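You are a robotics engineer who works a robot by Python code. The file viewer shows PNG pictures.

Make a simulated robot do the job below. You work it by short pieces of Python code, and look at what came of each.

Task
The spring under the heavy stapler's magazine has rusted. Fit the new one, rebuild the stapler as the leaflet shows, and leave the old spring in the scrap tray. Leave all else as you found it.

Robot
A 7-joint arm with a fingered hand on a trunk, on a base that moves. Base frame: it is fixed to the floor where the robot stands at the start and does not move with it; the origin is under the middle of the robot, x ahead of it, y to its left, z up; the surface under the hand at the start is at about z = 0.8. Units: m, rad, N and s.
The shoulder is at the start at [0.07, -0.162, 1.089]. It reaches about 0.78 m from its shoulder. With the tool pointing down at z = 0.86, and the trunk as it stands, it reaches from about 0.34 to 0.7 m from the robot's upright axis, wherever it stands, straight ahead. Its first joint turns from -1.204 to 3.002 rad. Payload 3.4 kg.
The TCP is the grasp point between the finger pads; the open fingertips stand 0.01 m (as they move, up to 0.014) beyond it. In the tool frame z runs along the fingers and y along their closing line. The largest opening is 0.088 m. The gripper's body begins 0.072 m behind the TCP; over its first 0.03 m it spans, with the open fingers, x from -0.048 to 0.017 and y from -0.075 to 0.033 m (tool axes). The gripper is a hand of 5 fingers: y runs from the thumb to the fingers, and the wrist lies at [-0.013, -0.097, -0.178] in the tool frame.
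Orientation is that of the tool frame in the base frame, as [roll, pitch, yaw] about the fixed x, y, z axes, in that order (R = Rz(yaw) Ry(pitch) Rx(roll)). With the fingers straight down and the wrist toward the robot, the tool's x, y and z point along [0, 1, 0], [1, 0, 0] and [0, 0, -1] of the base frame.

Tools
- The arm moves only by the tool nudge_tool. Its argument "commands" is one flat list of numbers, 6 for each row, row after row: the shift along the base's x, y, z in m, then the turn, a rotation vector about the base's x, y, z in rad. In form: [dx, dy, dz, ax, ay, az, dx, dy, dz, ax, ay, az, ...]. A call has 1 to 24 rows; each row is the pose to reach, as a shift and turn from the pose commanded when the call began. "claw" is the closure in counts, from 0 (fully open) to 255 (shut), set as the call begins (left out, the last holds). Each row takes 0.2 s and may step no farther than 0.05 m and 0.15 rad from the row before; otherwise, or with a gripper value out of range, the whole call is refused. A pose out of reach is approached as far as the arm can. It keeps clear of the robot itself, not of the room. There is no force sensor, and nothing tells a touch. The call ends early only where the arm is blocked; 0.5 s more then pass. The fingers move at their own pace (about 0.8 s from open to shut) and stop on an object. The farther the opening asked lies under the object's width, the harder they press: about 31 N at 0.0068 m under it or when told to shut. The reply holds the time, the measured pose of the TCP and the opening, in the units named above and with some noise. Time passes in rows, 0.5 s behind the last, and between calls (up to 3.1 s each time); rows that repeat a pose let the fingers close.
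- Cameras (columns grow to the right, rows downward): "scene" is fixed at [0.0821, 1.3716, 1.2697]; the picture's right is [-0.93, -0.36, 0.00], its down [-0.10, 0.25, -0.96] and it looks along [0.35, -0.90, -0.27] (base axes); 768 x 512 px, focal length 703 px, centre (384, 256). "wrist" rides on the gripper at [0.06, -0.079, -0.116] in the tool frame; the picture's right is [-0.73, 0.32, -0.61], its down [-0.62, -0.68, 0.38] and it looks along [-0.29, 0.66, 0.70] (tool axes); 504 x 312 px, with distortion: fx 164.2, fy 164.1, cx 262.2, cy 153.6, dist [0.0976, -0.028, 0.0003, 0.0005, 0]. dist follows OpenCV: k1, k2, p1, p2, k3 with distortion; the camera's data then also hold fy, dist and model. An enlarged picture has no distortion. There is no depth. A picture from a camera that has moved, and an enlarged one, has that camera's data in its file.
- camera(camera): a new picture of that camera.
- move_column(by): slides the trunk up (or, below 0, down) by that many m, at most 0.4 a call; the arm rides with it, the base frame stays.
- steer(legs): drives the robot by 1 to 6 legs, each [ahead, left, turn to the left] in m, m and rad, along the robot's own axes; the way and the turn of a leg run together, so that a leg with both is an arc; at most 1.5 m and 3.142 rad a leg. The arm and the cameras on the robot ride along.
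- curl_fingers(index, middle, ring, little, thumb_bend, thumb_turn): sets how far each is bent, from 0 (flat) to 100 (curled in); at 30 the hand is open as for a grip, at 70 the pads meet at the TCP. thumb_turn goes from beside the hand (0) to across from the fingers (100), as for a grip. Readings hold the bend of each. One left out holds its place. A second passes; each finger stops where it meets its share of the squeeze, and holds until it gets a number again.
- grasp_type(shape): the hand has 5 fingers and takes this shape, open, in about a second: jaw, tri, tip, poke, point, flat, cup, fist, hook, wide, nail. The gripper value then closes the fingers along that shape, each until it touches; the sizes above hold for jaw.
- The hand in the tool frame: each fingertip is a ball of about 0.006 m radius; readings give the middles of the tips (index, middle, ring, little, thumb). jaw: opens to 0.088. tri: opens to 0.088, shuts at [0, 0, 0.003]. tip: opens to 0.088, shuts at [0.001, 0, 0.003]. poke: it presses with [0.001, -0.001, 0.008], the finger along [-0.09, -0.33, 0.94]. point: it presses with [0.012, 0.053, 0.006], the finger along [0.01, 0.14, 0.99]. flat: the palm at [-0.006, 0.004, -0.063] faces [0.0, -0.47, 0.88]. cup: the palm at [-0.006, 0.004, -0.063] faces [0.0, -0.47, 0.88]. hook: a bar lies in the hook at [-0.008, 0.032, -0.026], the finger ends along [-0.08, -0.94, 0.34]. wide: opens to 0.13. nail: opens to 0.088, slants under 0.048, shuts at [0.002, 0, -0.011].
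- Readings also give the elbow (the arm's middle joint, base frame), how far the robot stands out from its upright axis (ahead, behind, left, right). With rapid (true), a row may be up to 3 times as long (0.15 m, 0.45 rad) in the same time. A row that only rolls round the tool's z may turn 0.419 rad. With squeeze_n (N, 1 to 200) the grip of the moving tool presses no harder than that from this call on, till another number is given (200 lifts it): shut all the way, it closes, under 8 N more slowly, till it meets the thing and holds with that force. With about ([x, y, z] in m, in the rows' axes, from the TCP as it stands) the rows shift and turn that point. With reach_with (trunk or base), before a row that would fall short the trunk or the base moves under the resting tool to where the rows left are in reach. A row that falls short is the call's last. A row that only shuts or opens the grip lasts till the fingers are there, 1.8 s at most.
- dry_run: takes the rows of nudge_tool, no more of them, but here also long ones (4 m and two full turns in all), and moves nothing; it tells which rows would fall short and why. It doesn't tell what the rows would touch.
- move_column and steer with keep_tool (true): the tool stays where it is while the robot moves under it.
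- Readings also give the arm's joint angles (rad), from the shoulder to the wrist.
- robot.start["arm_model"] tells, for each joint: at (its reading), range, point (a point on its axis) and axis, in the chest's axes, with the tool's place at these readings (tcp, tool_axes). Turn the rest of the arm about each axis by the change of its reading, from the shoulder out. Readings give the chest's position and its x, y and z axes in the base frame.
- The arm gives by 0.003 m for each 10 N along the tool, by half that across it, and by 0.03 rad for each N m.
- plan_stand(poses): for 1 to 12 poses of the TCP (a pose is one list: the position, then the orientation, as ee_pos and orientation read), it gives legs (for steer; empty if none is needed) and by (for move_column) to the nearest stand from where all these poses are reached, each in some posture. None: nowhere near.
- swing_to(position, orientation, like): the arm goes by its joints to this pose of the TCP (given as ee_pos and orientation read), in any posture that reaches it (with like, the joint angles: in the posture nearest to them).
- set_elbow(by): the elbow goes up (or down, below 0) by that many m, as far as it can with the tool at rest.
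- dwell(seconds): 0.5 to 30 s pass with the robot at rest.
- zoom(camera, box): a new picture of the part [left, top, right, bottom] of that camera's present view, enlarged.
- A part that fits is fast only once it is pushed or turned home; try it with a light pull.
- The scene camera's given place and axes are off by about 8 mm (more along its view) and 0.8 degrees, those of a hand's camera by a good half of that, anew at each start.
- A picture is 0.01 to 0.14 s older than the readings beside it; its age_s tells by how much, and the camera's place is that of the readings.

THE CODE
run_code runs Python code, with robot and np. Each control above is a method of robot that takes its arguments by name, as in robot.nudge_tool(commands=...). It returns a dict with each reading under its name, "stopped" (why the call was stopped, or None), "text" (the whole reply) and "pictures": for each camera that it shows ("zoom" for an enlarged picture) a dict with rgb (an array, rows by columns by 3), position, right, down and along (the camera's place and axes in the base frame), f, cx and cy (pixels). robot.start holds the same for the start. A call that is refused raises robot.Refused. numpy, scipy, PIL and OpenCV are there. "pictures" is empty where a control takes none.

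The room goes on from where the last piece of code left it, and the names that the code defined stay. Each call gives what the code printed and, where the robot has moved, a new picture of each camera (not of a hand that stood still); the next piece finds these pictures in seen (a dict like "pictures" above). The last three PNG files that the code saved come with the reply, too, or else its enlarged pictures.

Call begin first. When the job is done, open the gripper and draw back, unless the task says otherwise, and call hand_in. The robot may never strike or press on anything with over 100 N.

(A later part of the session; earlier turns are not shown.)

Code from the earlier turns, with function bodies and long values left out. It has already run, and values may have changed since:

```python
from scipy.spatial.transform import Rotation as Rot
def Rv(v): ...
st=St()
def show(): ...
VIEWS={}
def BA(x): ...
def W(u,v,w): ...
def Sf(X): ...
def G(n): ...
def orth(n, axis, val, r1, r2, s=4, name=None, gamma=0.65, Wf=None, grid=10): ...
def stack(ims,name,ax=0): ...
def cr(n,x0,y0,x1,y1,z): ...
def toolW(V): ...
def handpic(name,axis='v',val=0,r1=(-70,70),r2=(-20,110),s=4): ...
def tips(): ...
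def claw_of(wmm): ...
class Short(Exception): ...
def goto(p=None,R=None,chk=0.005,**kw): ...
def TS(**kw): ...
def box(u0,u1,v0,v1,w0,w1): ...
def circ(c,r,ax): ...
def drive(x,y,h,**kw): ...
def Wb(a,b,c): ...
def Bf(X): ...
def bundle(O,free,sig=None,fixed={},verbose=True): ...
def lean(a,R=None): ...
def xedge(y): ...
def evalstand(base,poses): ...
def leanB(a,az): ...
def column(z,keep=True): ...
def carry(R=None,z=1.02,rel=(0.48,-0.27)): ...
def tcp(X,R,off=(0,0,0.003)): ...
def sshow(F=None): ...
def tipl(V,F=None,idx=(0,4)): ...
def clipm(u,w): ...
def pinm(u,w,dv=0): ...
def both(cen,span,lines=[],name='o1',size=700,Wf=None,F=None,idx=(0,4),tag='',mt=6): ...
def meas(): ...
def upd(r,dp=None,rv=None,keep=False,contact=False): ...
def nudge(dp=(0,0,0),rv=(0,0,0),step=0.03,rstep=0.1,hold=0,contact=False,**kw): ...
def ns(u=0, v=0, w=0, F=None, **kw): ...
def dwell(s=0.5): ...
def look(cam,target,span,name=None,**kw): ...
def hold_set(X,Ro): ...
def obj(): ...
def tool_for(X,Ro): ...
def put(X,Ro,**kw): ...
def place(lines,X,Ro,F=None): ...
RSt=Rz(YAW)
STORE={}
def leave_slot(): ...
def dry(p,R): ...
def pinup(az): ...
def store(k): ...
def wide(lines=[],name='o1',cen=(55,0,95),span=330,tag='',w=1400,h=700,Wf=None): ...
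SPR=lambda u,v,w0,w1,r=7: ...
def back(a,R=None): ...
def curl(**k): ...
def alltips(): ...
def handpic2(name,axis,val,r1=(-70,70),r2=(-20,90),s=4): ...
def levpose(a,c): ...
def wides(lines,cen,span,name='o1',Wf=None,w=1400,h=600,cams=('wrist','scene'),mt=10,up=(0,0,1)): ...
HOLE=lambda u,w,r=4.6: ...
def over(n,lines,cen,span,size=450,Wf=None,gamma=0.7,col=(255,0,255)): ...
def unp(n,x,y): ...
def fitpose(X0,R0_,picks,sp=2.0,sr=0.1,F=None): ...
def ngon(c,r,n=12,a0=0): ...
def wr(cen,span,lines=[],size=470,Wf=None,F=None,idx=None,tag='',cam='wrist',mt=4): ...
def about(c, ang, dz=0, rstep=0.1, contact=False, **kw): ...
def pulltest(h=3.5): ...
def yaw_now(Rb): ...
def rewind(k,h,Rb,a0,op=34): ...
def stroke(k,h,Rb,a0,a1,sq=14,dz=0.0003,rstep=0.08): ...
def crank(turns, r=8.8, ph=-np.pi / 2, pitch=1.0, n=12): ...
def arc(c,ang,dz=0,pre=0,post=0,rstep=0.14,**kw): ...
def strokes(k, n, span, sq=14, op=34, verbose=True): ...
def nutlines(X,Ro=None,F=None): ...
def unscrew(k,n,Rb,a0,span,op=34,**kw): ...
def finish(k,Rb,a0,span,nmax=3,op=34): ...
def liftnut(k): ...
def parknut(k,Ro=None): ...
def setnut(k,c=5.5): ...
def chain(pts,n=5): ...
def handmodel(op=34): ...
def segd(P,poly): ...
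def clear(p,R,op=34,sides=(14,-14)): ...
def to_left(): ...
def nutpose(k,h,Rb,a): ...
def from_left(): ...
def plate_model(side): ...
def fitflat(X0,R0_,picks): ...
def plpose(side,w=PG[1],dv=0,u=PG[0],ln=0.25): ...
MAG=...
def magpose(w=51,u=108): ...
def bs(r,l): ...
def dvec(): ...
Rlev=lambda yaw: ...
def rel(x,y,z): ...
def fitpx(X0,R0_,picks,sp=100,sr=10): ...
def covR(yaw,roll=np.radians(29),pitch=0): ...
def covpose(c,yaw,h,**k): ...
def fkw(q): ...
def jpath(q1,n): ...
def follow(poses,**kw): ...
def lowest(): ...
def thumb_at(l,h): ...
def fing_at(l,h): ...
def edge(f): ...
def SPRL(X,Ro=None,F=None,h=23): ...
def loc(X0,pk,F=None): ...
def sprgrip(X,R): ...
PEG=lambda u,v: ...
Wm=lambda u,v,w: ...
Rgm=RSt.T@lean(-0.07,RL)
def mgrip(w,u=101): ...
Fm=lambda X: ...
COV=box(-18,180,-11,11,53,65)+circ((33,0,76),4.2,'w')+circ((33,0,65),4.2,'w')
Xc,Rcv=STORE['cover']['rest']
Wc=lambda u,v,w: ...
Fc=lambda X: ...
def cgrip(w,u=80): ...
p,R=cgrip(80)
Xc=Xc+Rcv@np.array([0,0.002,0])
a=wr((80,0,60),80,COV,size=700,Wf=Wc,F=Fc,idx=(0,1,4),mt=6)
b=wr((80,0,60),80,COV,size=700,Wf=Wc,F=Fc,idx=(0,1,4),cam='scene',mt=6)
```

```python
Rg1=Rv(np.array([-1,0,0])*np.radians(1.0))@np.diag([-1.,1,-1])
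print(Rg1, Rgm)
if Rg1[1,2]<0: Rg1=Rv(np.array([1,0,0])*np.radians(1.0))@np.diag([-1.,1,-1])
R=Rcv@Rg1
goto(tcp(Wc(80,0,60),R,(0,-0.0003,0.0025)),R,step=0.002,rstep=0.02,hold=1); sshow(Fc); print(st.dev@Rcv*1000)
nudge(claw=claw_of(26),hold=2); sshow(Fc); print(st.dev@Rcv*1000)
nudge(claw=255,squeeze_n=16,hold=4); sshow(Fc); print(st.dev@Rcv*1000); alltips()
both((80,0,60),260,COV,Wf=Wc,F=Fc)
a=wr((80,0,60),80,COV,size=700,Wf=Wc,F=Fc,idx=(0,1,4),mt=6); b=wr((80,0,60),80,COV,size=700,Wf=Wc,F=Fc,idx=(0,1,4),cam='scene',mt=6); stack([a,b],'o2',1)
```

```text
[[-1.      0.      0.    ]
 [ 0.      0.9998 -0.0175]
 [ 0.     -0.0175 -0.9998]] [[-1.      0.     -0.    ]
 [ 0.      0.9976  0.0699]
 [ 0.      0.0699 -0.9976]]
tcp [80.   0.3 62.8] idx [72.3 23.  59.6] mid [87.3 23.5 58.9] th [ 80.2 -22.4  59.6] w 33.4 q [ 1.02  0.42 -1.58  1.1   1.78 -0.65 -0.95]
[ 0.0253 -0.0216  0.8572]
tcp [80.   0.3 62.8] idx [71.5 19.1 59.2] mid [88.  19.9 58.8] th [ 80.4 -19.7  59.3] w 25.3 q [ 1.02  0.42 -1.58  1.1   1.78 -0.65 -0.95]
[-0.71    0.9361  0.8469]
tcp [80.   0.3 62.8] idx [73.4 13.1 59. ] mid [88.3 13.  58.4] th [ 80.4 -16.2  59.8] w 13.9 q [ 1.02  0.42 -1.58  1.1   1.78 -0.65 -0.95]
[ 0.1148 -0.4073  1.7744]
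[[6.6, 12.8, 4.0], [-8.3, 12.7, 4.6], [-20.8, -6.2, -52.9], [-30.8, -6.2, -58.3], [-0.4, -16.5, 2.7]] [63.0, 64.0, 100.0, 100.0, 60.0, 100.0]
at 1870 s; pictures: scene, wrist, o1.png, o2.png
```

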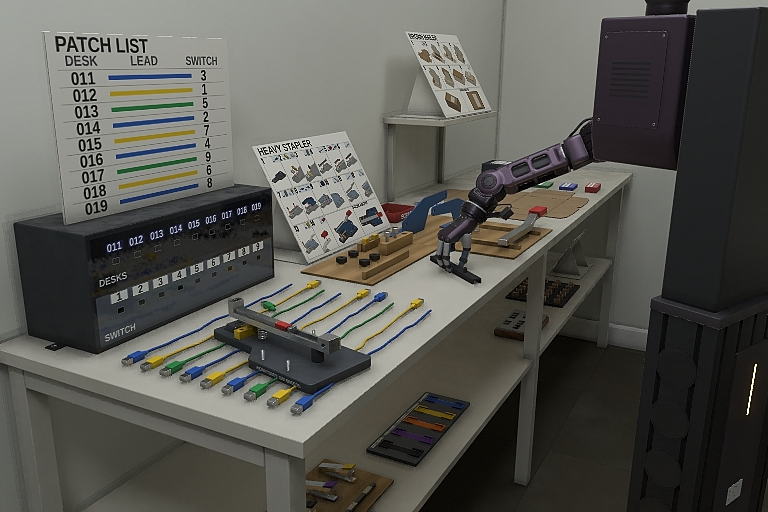

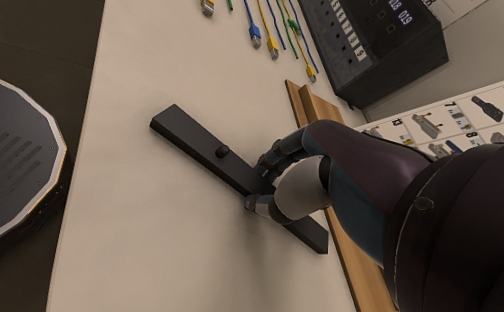

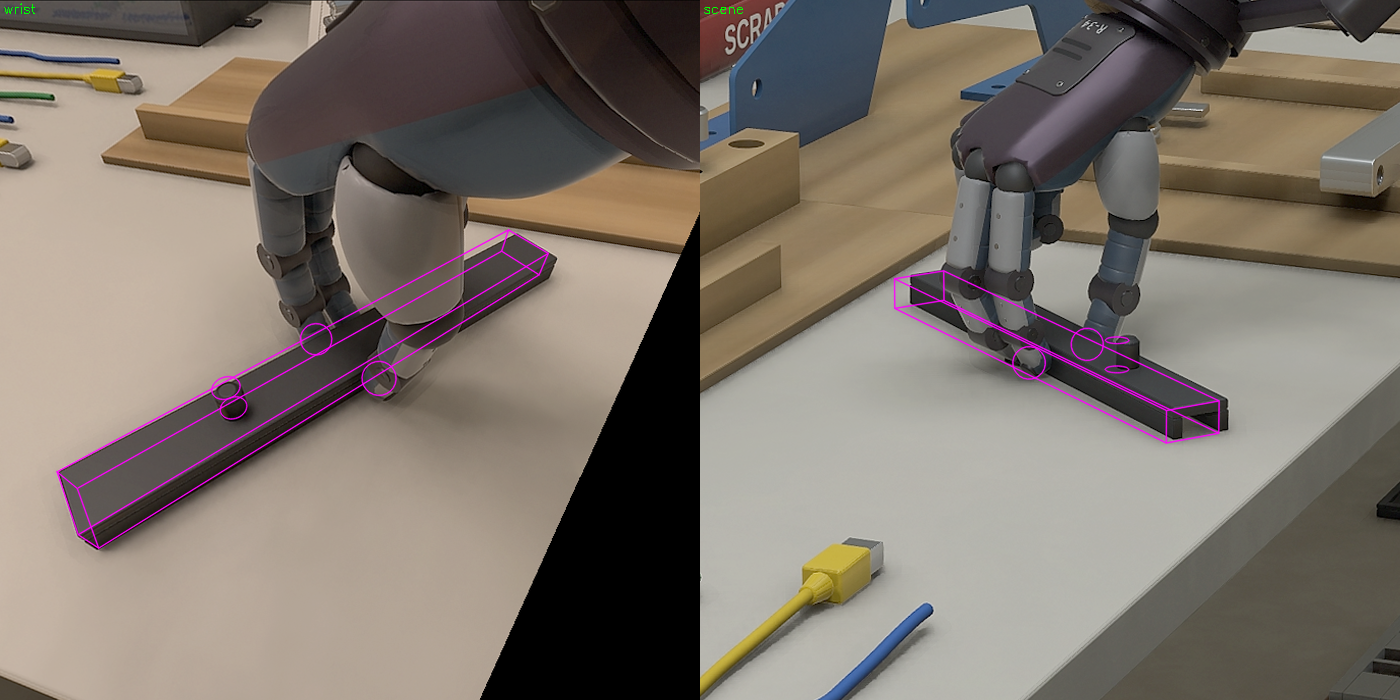

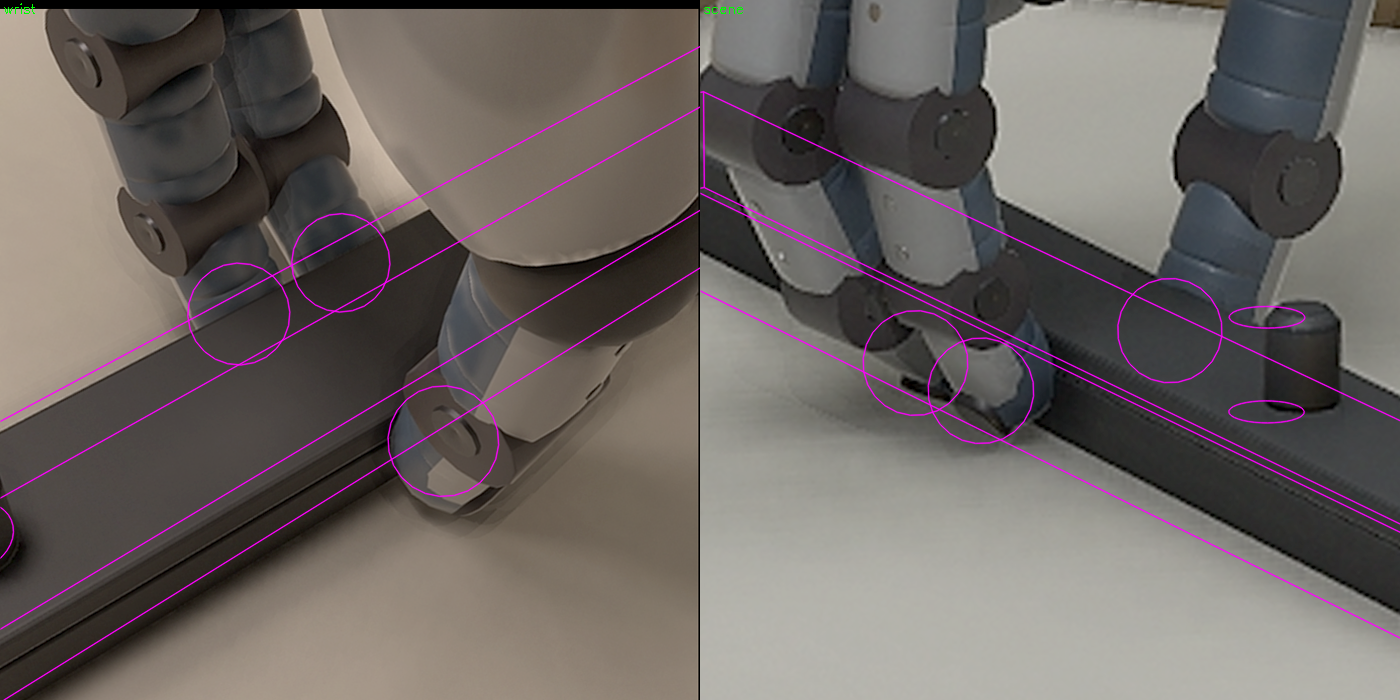

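```python
hold_set(Xc+Rcv@np.array([0,-0.0017,0]),Rcv)
nudge((0,0,0.006),step=0.002); nudge((0,0,0.010),step=0.005,hold=1); sshow(Fc); alltips()
X,Ro=obj()
wides(place(COV,X,Ro,Fc),(80,0,72),280,Wf=Wc,h=600)
```

```text
tcp [79.8  0.4 78.1] idx [73.2 13.2 74.3] mid [88.1 13.1 73.7] th [ 80.4 -17.1  75.7] w 13.8 q [ 1.05  0.45 -1.59  1.17  1.74 -0.65 -0.88]
[[6.6, 12.8, 4.0], [-8.3, 12.7, 4.6], [-20.9, -3.7, -54.9], [-31.1, -5.4, -59.0], [-0.6, -17.5, 2.1]] [63.0, 64.0, 100.0, 100.0, 60.0, 100.0]
at 1872 s; pictures: scene, wrist, o1.png
```

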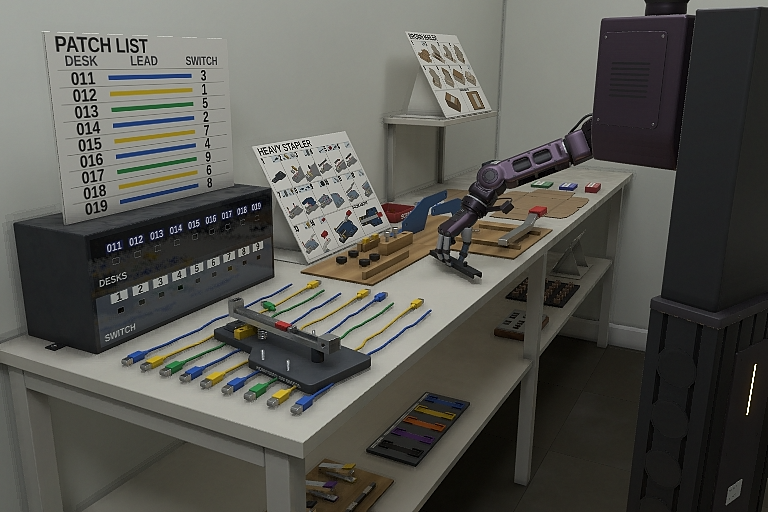

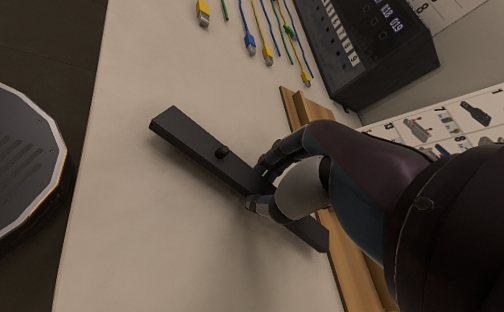

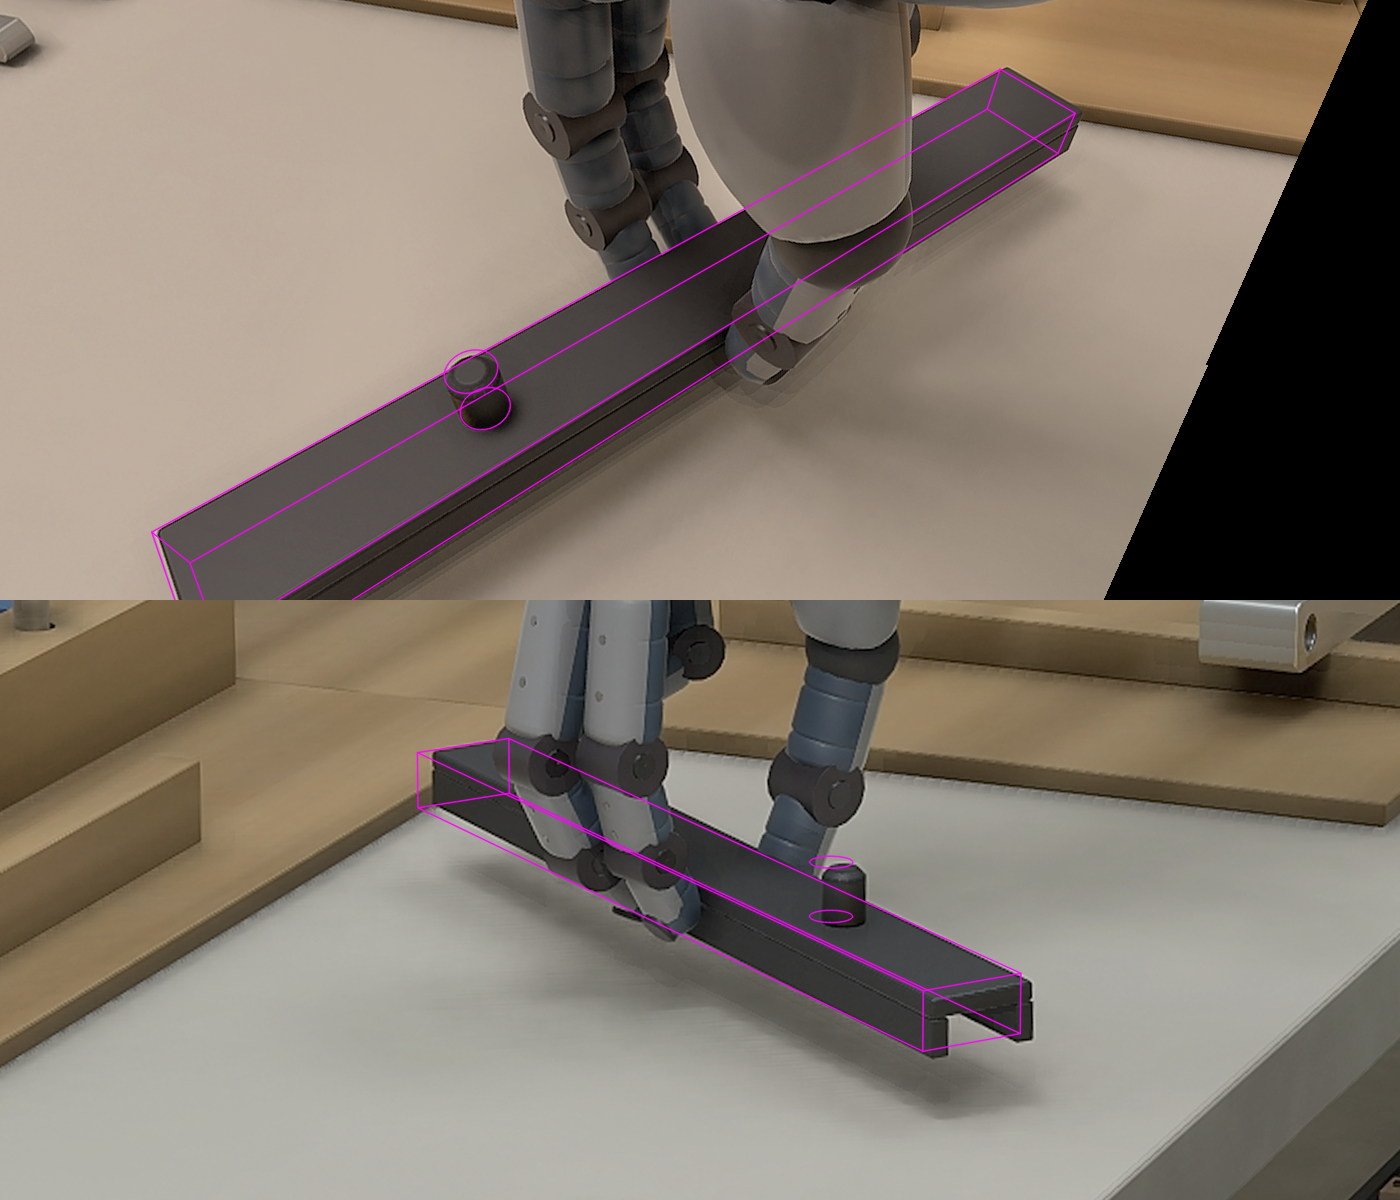

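```python
print(W(80,0,110), st.p)
goto(st.p+np.array([0,0,0.085]),step=0.02)
drive(0.125,0.63,-0.14); show(); print(Sf(st.p))
X,Ro=obj(); print(Sf(X),np.degrees(Rot.from_matrix(RSt.T@Ro).as_rotvec()))
put(W(0,0,45),RSt,step=0.02); sshow(); alltips()
X,Ro=obj()
wides(place(COV,X,Ro)+MAG,(80,0,85),330,h=600)
```

```text
[0.5986 0.4315 0.91  ] [ 0.4599 -0.1266  0.8251]
t 1876.5 p [0.6321 0.5374 0.91  ] rpy [3.126, 0.001, 2.769] w 0.0138 q [ 1.22   0.548 -1.616  1.419  1.689 -0.728 -0.641] base [0.1227, 0.6344, -0.139] chest z 1.2611
[ 74.9115 110.9706 109.9847]
[ -5.1086 110.8159  47.2208] [-0.0148 -0.01   -1.2972]
tcp [ 80.    2.3 108.6] idx [ 73.5  15.2 104.8] mid [ 88.4  15.  104.2] th [ 80.6 -15.2 106.2] w 13.7 q [ 1.17  0.82 -1.56  1.49  1.85 -0.79 -0.93]
[[6.6, 12.8, 4.0], [-8.3, 12.7, 4.6], [-20.9, -3.7, -54.9], [-31.1, -5.4, -59.0], [-0.6, -17.5, 2.1]] [63.0, 63.0, 100.0, 100.0, 60.0, 100.0]
at 1878 s; pictures: scene, wrist, o1.png
```

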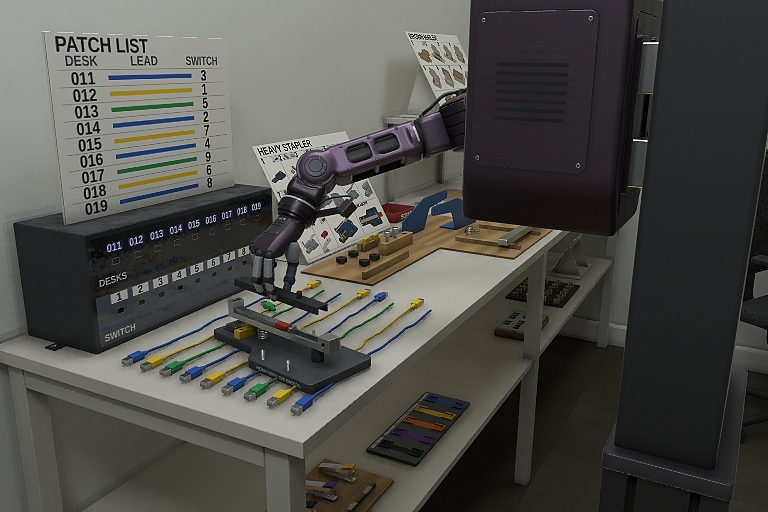

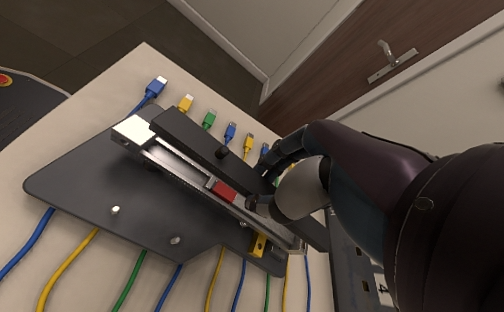

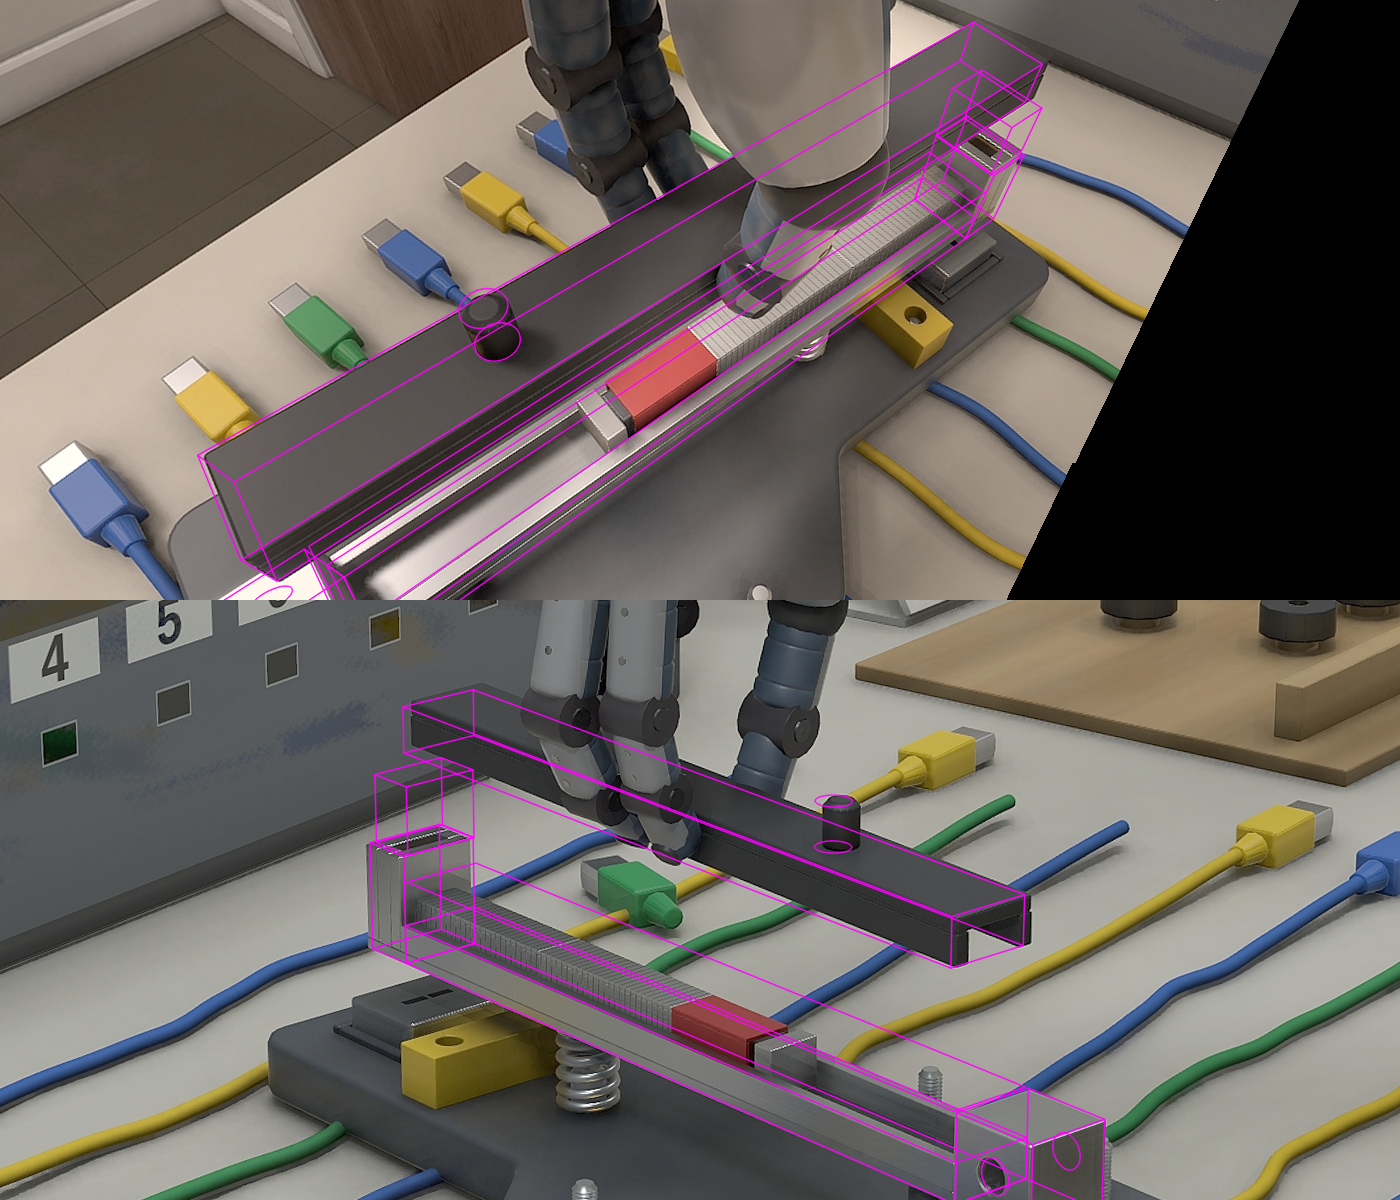

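```python
put(W(0,0,22),RSt,step=0.01,hold=1); sshow()
MG2=box(-44,195,-11,11,43,53)+box(-44,-20,-11,11,53,65)+box(181,195,-11,11,53,71.5)
def ends(lines,c1,c2,s=60,name='o1',size=600):
    r=[]
    for cam in ('wrist','scene'):
        r.append(np.concatenate([wr(c,s,lines,size=size,cam=cam,tag=t,mt=6) for c,t in ((c1,'A'),(c2,'B'))],1))
    stack(r,name)
X,Ro=obj()
ends(place(COV,X,Ro)+MG2,(-18,0,72),(180,0,72))
```

```text
tcp [80.2  2.1 84.7] idx [73.6 15.  80.9] mid [88.5 14.9 80.3] th [ 80.8 -15.3  82.4] w 13.7 q [ 1.12  0.78 -1.55  1.43  1.86 -0.78 -1.  ]
at 1879 s; pictures: scene, wrist, o1.png
```

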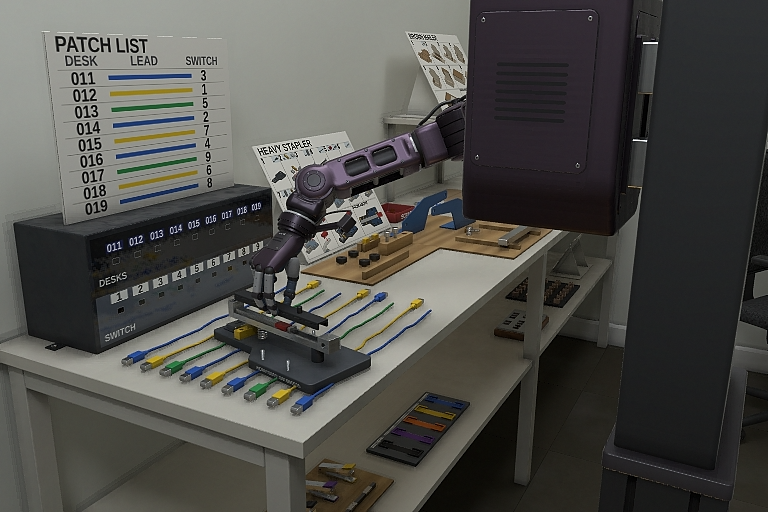

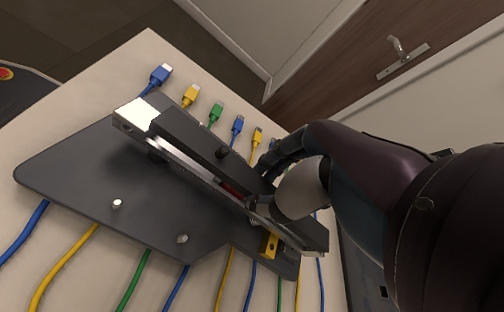

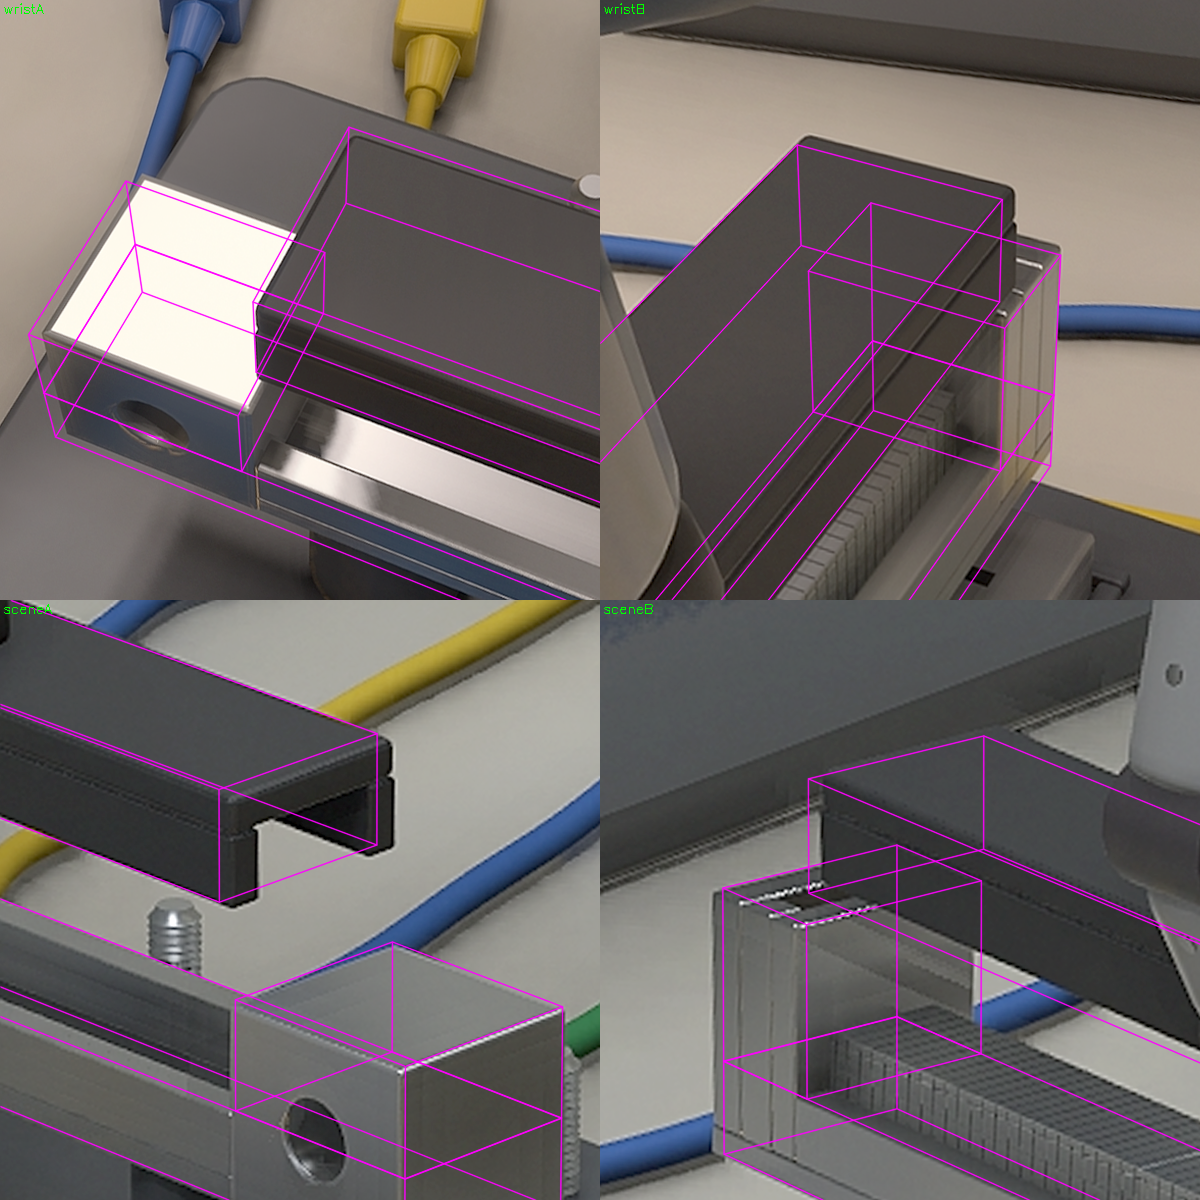

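```python
Xa,Ra=fitpose(X,Ro,[((-18,11,65),'wristA',(354,135)),((-18,-11,65),'wristA',(256,306)),((-18,-11,53),'wristA',(258,378)),((180,11,65),'wristB',(207,135)),((180,-11,65),'wristB',(416,187)),
 ((-18,11,65),'sceneA',(229,195)),((-18,-11,65),'sceneA',(391,138)),((-18,11,53),'sceneA',(231,308)),((-18,-11,53),'sceneA',(394,248)),((180,11,65),'sceneB',(221,179)),((180,-11,65),'sceneB',(395,133))])
Xm_,Rm_=fitpose(W(0,0,0),RSt,[((-44,11,65),'wristA',(143,176)),((-44,-11,65),'wristA',(43,333)),((-20,-11,65),'wristA',(252,413)),((-44,11,65),'sceneA',(401,472)),((-44,-11,65),'sceneA',(564,410)),((-20,11,65),'sceneA',(232,403)),((-20,-11,65),'sceneA',(394,345)),
 ((195,-11,71.5),'wristB',(461,246)),((181,-11,71.5),'wristB',(402,317)),((195,11,71.5),'sceneB',(114,292)),((181,11,71.5),'sceneB',(198,328))])
for m in [(-18,0,53),(180,0,53)]:
    print(m,(Rm_.T@(Xa+Ra@np.array(m)/1000-Xm_)*1000).round(2), Sf(Xa+Ra@np.array(m)/1000).round(2), Sf(Xm_+Rm_@np.array(m)/1000).round(2))
print(np.degrees(Rot.from_matrix(Rm_.T@Ra).as_rotvec()))
r=[]
for cam in ('wrist','scene'):
    r.append(np.concatenate([over(cam+t,place(COV,Xa,Ra)+place(MG2,Xm_,Rm_),c,60,600) for c,t in (((-18,0,72),'A'),((180,0,72),'B'))],1))
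stack(r,'o1')
```

```text
shift [ 0.31 -2.   -0.48] rot deg [-1.03 -0.36 -0.12] res mm [-0.93  0.25 -0.74  0.38 -0.67  0.38 -0.01  0.86 -0.3   0.78 -0.42 -0.02 -0.8  -0.28 -0.48 -0.15 -1.03 -0.22 -0.31 -0.68 -0.16 -0.74]
shift [ 0.78 -0.92 -0.31] rot deg [-1.21 -0.1  -0.03] res mm [-1.09  0.79 -0.72  0.05 -0.65  0.16 -0.43 -0.06 -1.   -0.26 -0.52  0.13 -1.   -0.28 -0.29  0.24  0.03  0.41  0.04 -0.31  0.   -0.23]
(-18, 0, 53) [-18.45  -1.63  74.6 ] [-17.81  -0.96  74.27] [-17.31   0.21  52.64]
(180, 0, 53) [179.54  -1.69  75.73] [180.19  -1.08  75.75] [180.69   0.12  52.99]
[ 0.0658 -0.3283 -0.0164]
at 1879 s; pictures: o1.png
```

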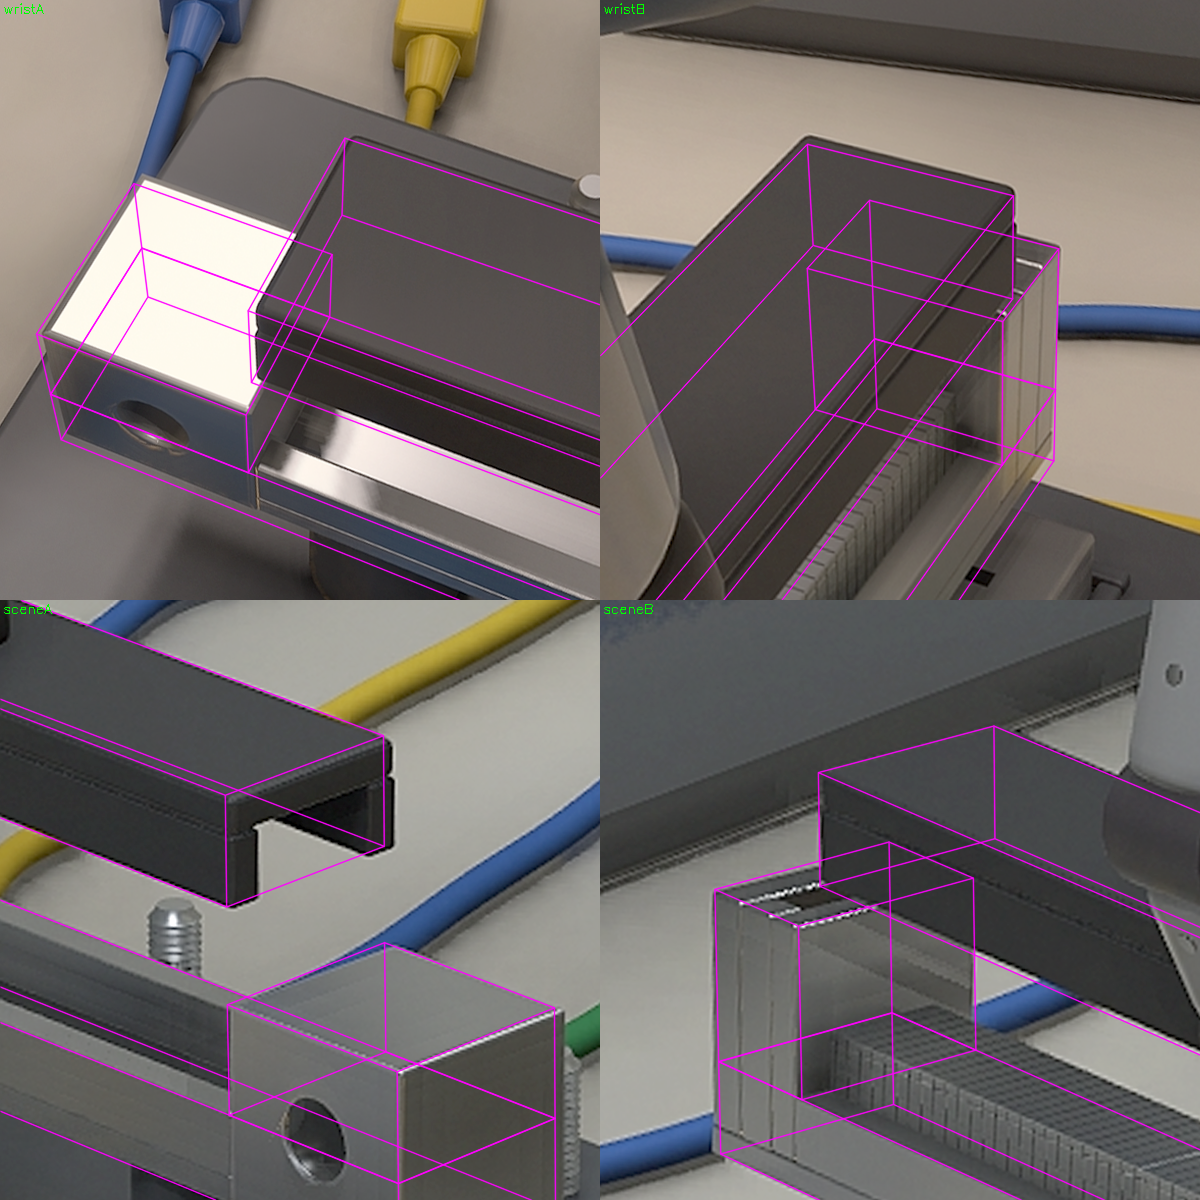

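```python
Ra2=Rv(RSt@np.radians([0,-0.33,-0.05]))@RSt
Xa2=W(0.2,-1.3,21.5)-0*np.zeros(3)
hold_set(Xa2,Ra2)
put(W(0.2,0,21),RSt,step=0.003,hold=1)
for w in (17,13,8.5):
    put(W(0.2,0,w),RSt,step=0.002,hold=1); print(w,(st.dev@RSt*1000).round(1),(st.devr@RSt).round(3))
X,Ro=obj()
ends(place(COV,X,Ro)+MG2,(-18,0,62),(180,0,62))
```

```text
17 [0.3 0.3 0.2] [-0.007  0.002  0.001]
13 [-0.1  0.8  0.4] [0.003 0.003 0.002]
8.5 [-1.1  1.  -0.4] [0.001 0.003 0.001]
at 1882 s; pictures: scene, wrist, o1.png
```

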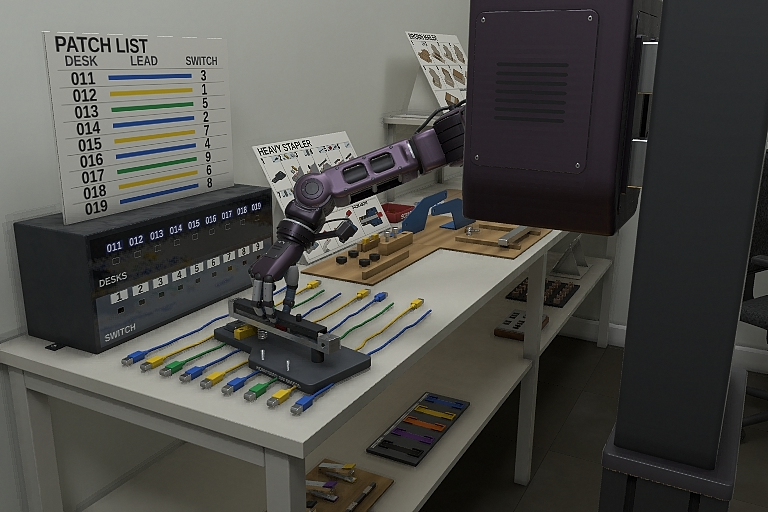

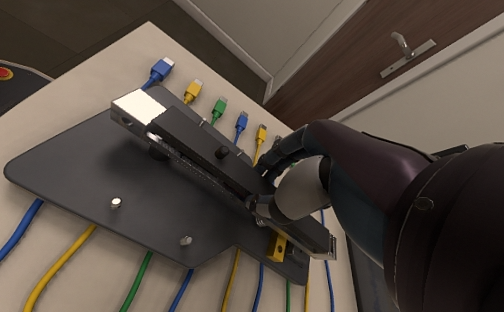

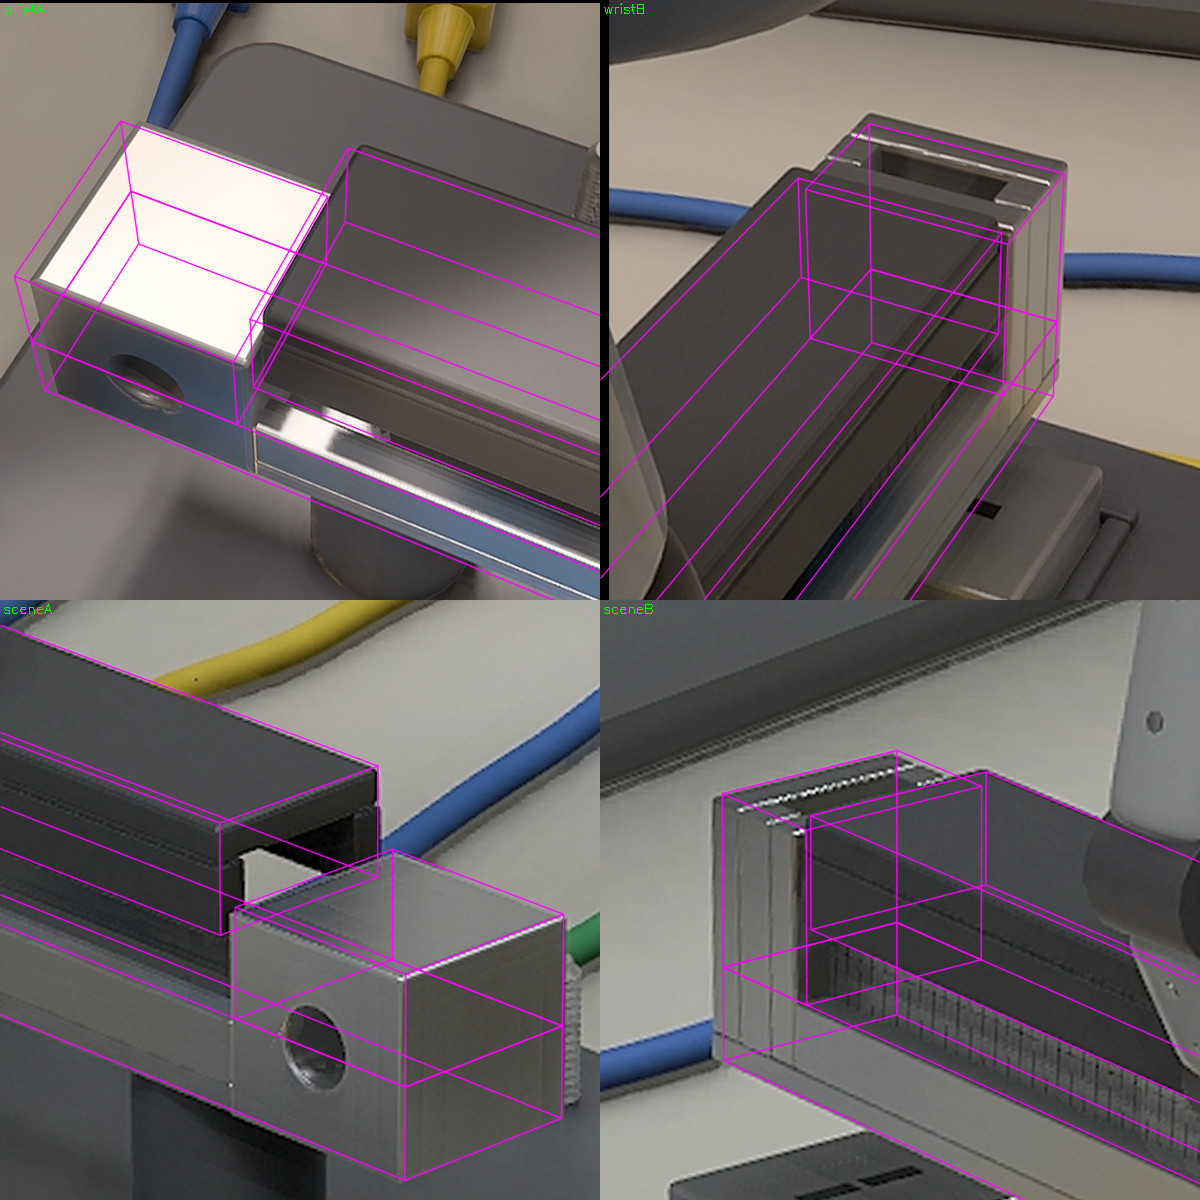

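```python
for w in (6,4,2,0.5):
    put(W(0.2,0,w),RSt,step=0.0015,hold=1); print(w,(st.dev@RSt*1000).round(1),(st.devr@RSt).round(3))
ns(w=-1.5,step=0.001,hold=2,contact=True); print((st.dev@RSt*1000).round(1),(st.devr@RSt).round(3))
X,Ro=obj()
ends(place(COV,X,Ro)+MG2,(-18,0,60),(180,0,60))
```

```text
6 [-1.   0.3  0.4] [0.002 0.001 0.004]
4 [-0.4  0.4  0.4] [0.002 0.    0.   ]
2 [-0.5 -0.5 -1. ] [0.002 0.002 0.003]
0.5 [ 0.6  0.5 -0.3] [0.001 0.001 0.001]
[0.7 0.1 0.8] [0.003 0.    0.002]
at 1886 s; pictures: scene, wrist, o1.png
```

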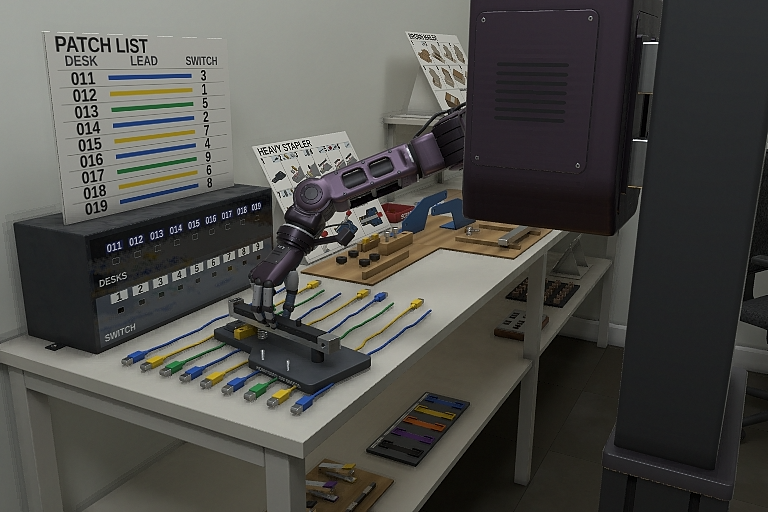

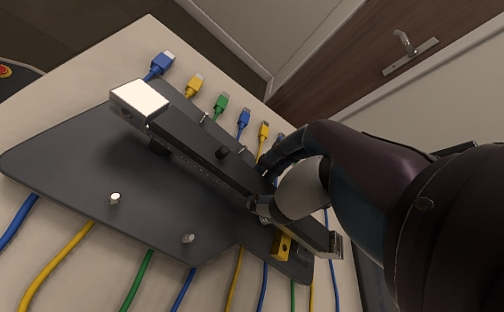

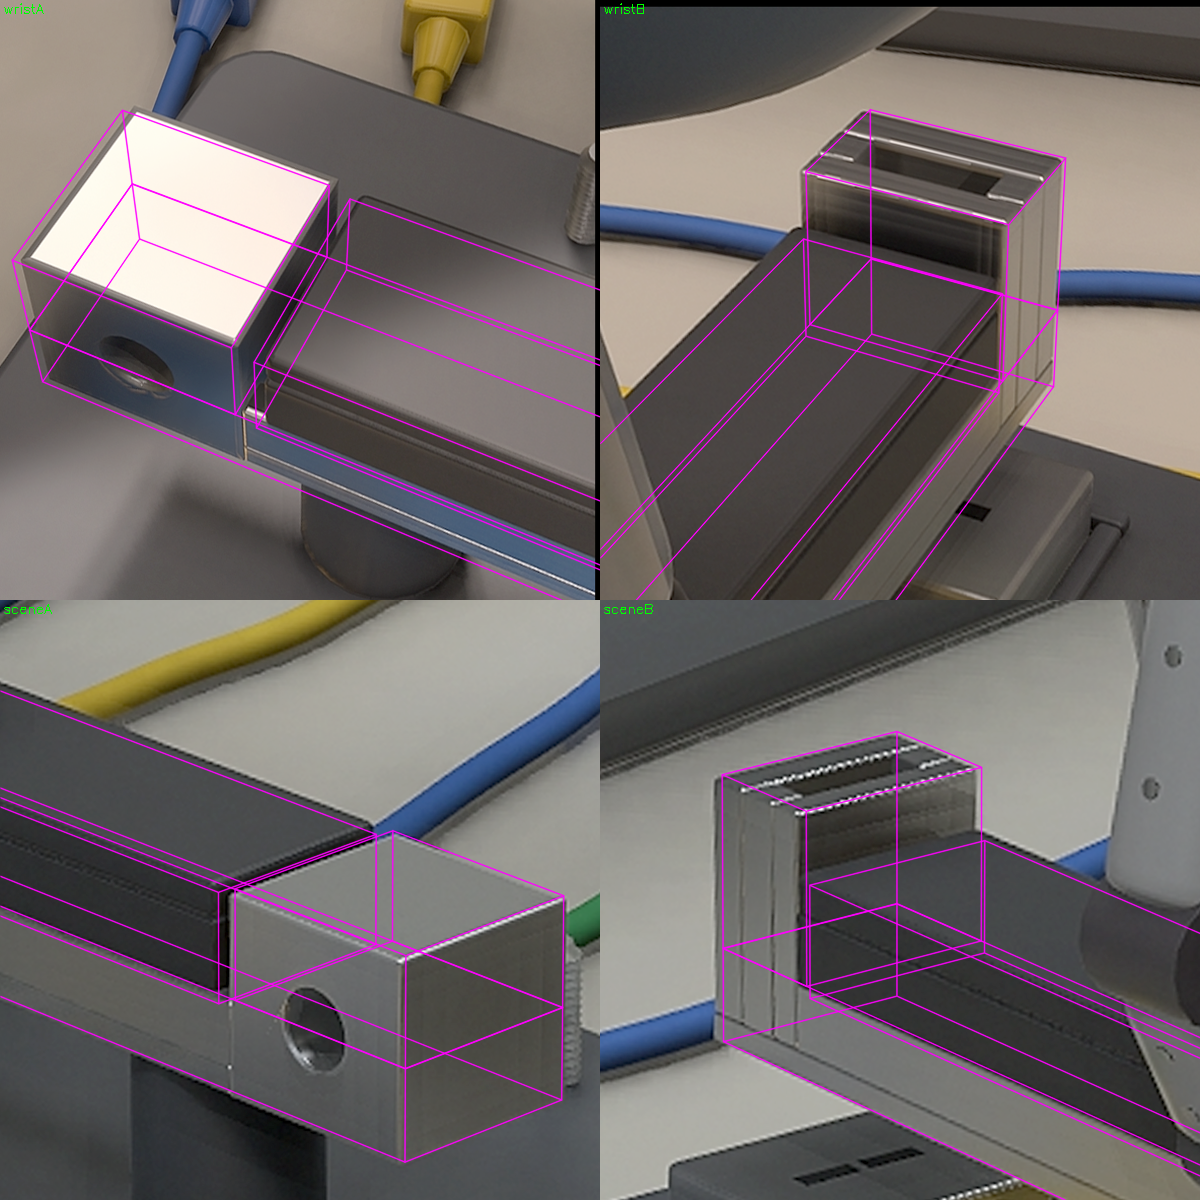

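```python
print(list(VIEWS.keys()))
```

```text
['b0', 'L1', 'L2', 'L3', 'L4', 'L5', 'L6', 'S1', 'S2', 'S3', 'SC1', 'S4', 'SCL', 'h_tip190', 'h_tip245', 'h_tri190', 'g_tip190', 'g_tip245', 'g_tri190', 'C1', 'C2', 'B1', 'B2', 'B3', 'SCB', 'wrist', 'scene', 'T_clipF_w', 'T_clipF_s', 'wrist_cF18', 'scene_cF18', 'wrist_cR0', 'scene_cR0', 'wrist_cR16', 'scene_cR16', 'wrist_pF0', 'scene_pF0', 'wrist_pFout', 'scene_pFout', 'wrist_pFst', 'scene_pFst', 'sw_lev0', 'sw', 'hx', 'wristW', 'sceneW', 'S5', 'wrist_pR0', 'scene_pR0', 'wrist_pRout', 'scene_pRout', 'wrist_pRst', 'scene_pRst', 'wrist_nRF', 'wrist_nRR', 'wrist_nRFst', 'wrist_nRRst', 'wrist_nLR', 'scene_nLR', 'wrist_nLRst', 'wrist_nLF', 'scene_nLF', 'wrist_nLFst', 'h_tri9', 'TR1', 'MG1', 'MG1s', 'MG2', 'MG2s', 'h_ring', 'h_ring2', 'MG3', 'MG3s', 'x', 'F1', 'F1s', 'F1c', 'CV1', 'CV1s', 'wrist_old', 'scene_old', 'wrist_post', 'scene_post', 'wrist_oldup', 'scene_oldup', 'wrist_peg', 'scene_peg', 'FB1', 'FB1s', 'FB2', 'wrist_new', 'scene_new', 'wrist_newup', 'scene_newup', 'wrist_ns1', 'scene_ns1', 'wrist_newon', 'scene_newon', 'wrist_m0', 'scene_m0', 'wrist_m1', 'scene_m1', 'wristA', 'wristB', 'sceneA', 'sceneB']
at 1886 s; pictures: none, as the robot has not moved
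```

```python
r=[]
for n in ('MG1','MG1s','MG2','MG2s'):
    try: r.append(np.concatenate([over(n,[],c,70,350) for c in ((-18,0,60),(180,0,60))],0))
    except Exception as e: print(n,e)
stack(r,'o1',1)
```

```text
at 1886 s; pictures: o1.png
```

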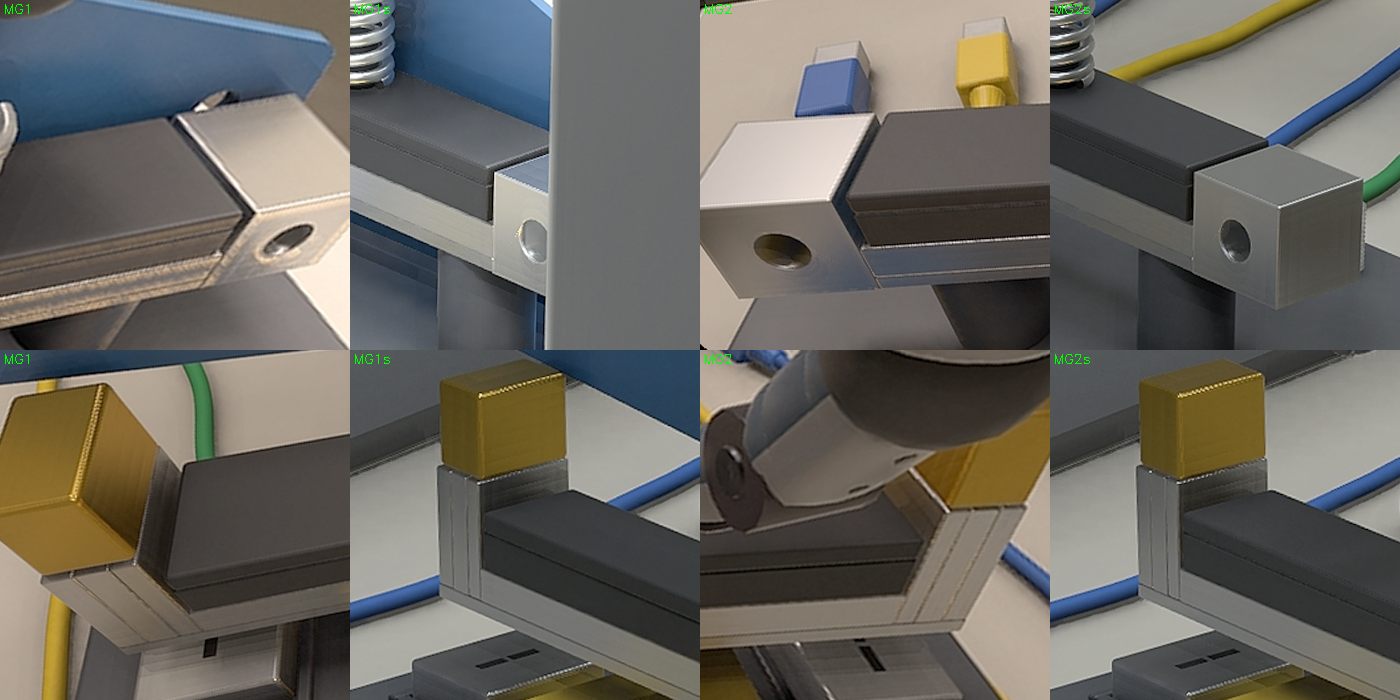

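```python
ns(w=1.6,step=0.001,hold=1,contact=True); ns(u=-0.9,step=0.001,hold=1,contact=True); ns(w=-2.6,step=0.001,hold=2,contact=True); print((st.dev@RSt*1000).round(1))
ns(w=1.7,step=0.001,hold=1,contact=True)
nudge(claw=claw_of(24),hold=2); nudge(claw=claw_of(34),hold=2); sshow()
ns(w=25,step=0.006,hold=1)
ends(COV+MG2,(-18,0,60),(180,0,60))
wides([],(80,0,60),330,'o2',h=600)
```

```text
[-0.6  0.2  0.8]
tcp [79.8  3.6 62.4] idx [72.9 27.2 59.2] mid [87.8 26.8 59.8] th [ 79.7 -20.6  59.8] w 33.6 q [ 1.06  0.75 -1.53  1.36  1.87 -0.77 -1.06]
at 1893 s; pictures: scene, wrist, o1.png, o2.png
```

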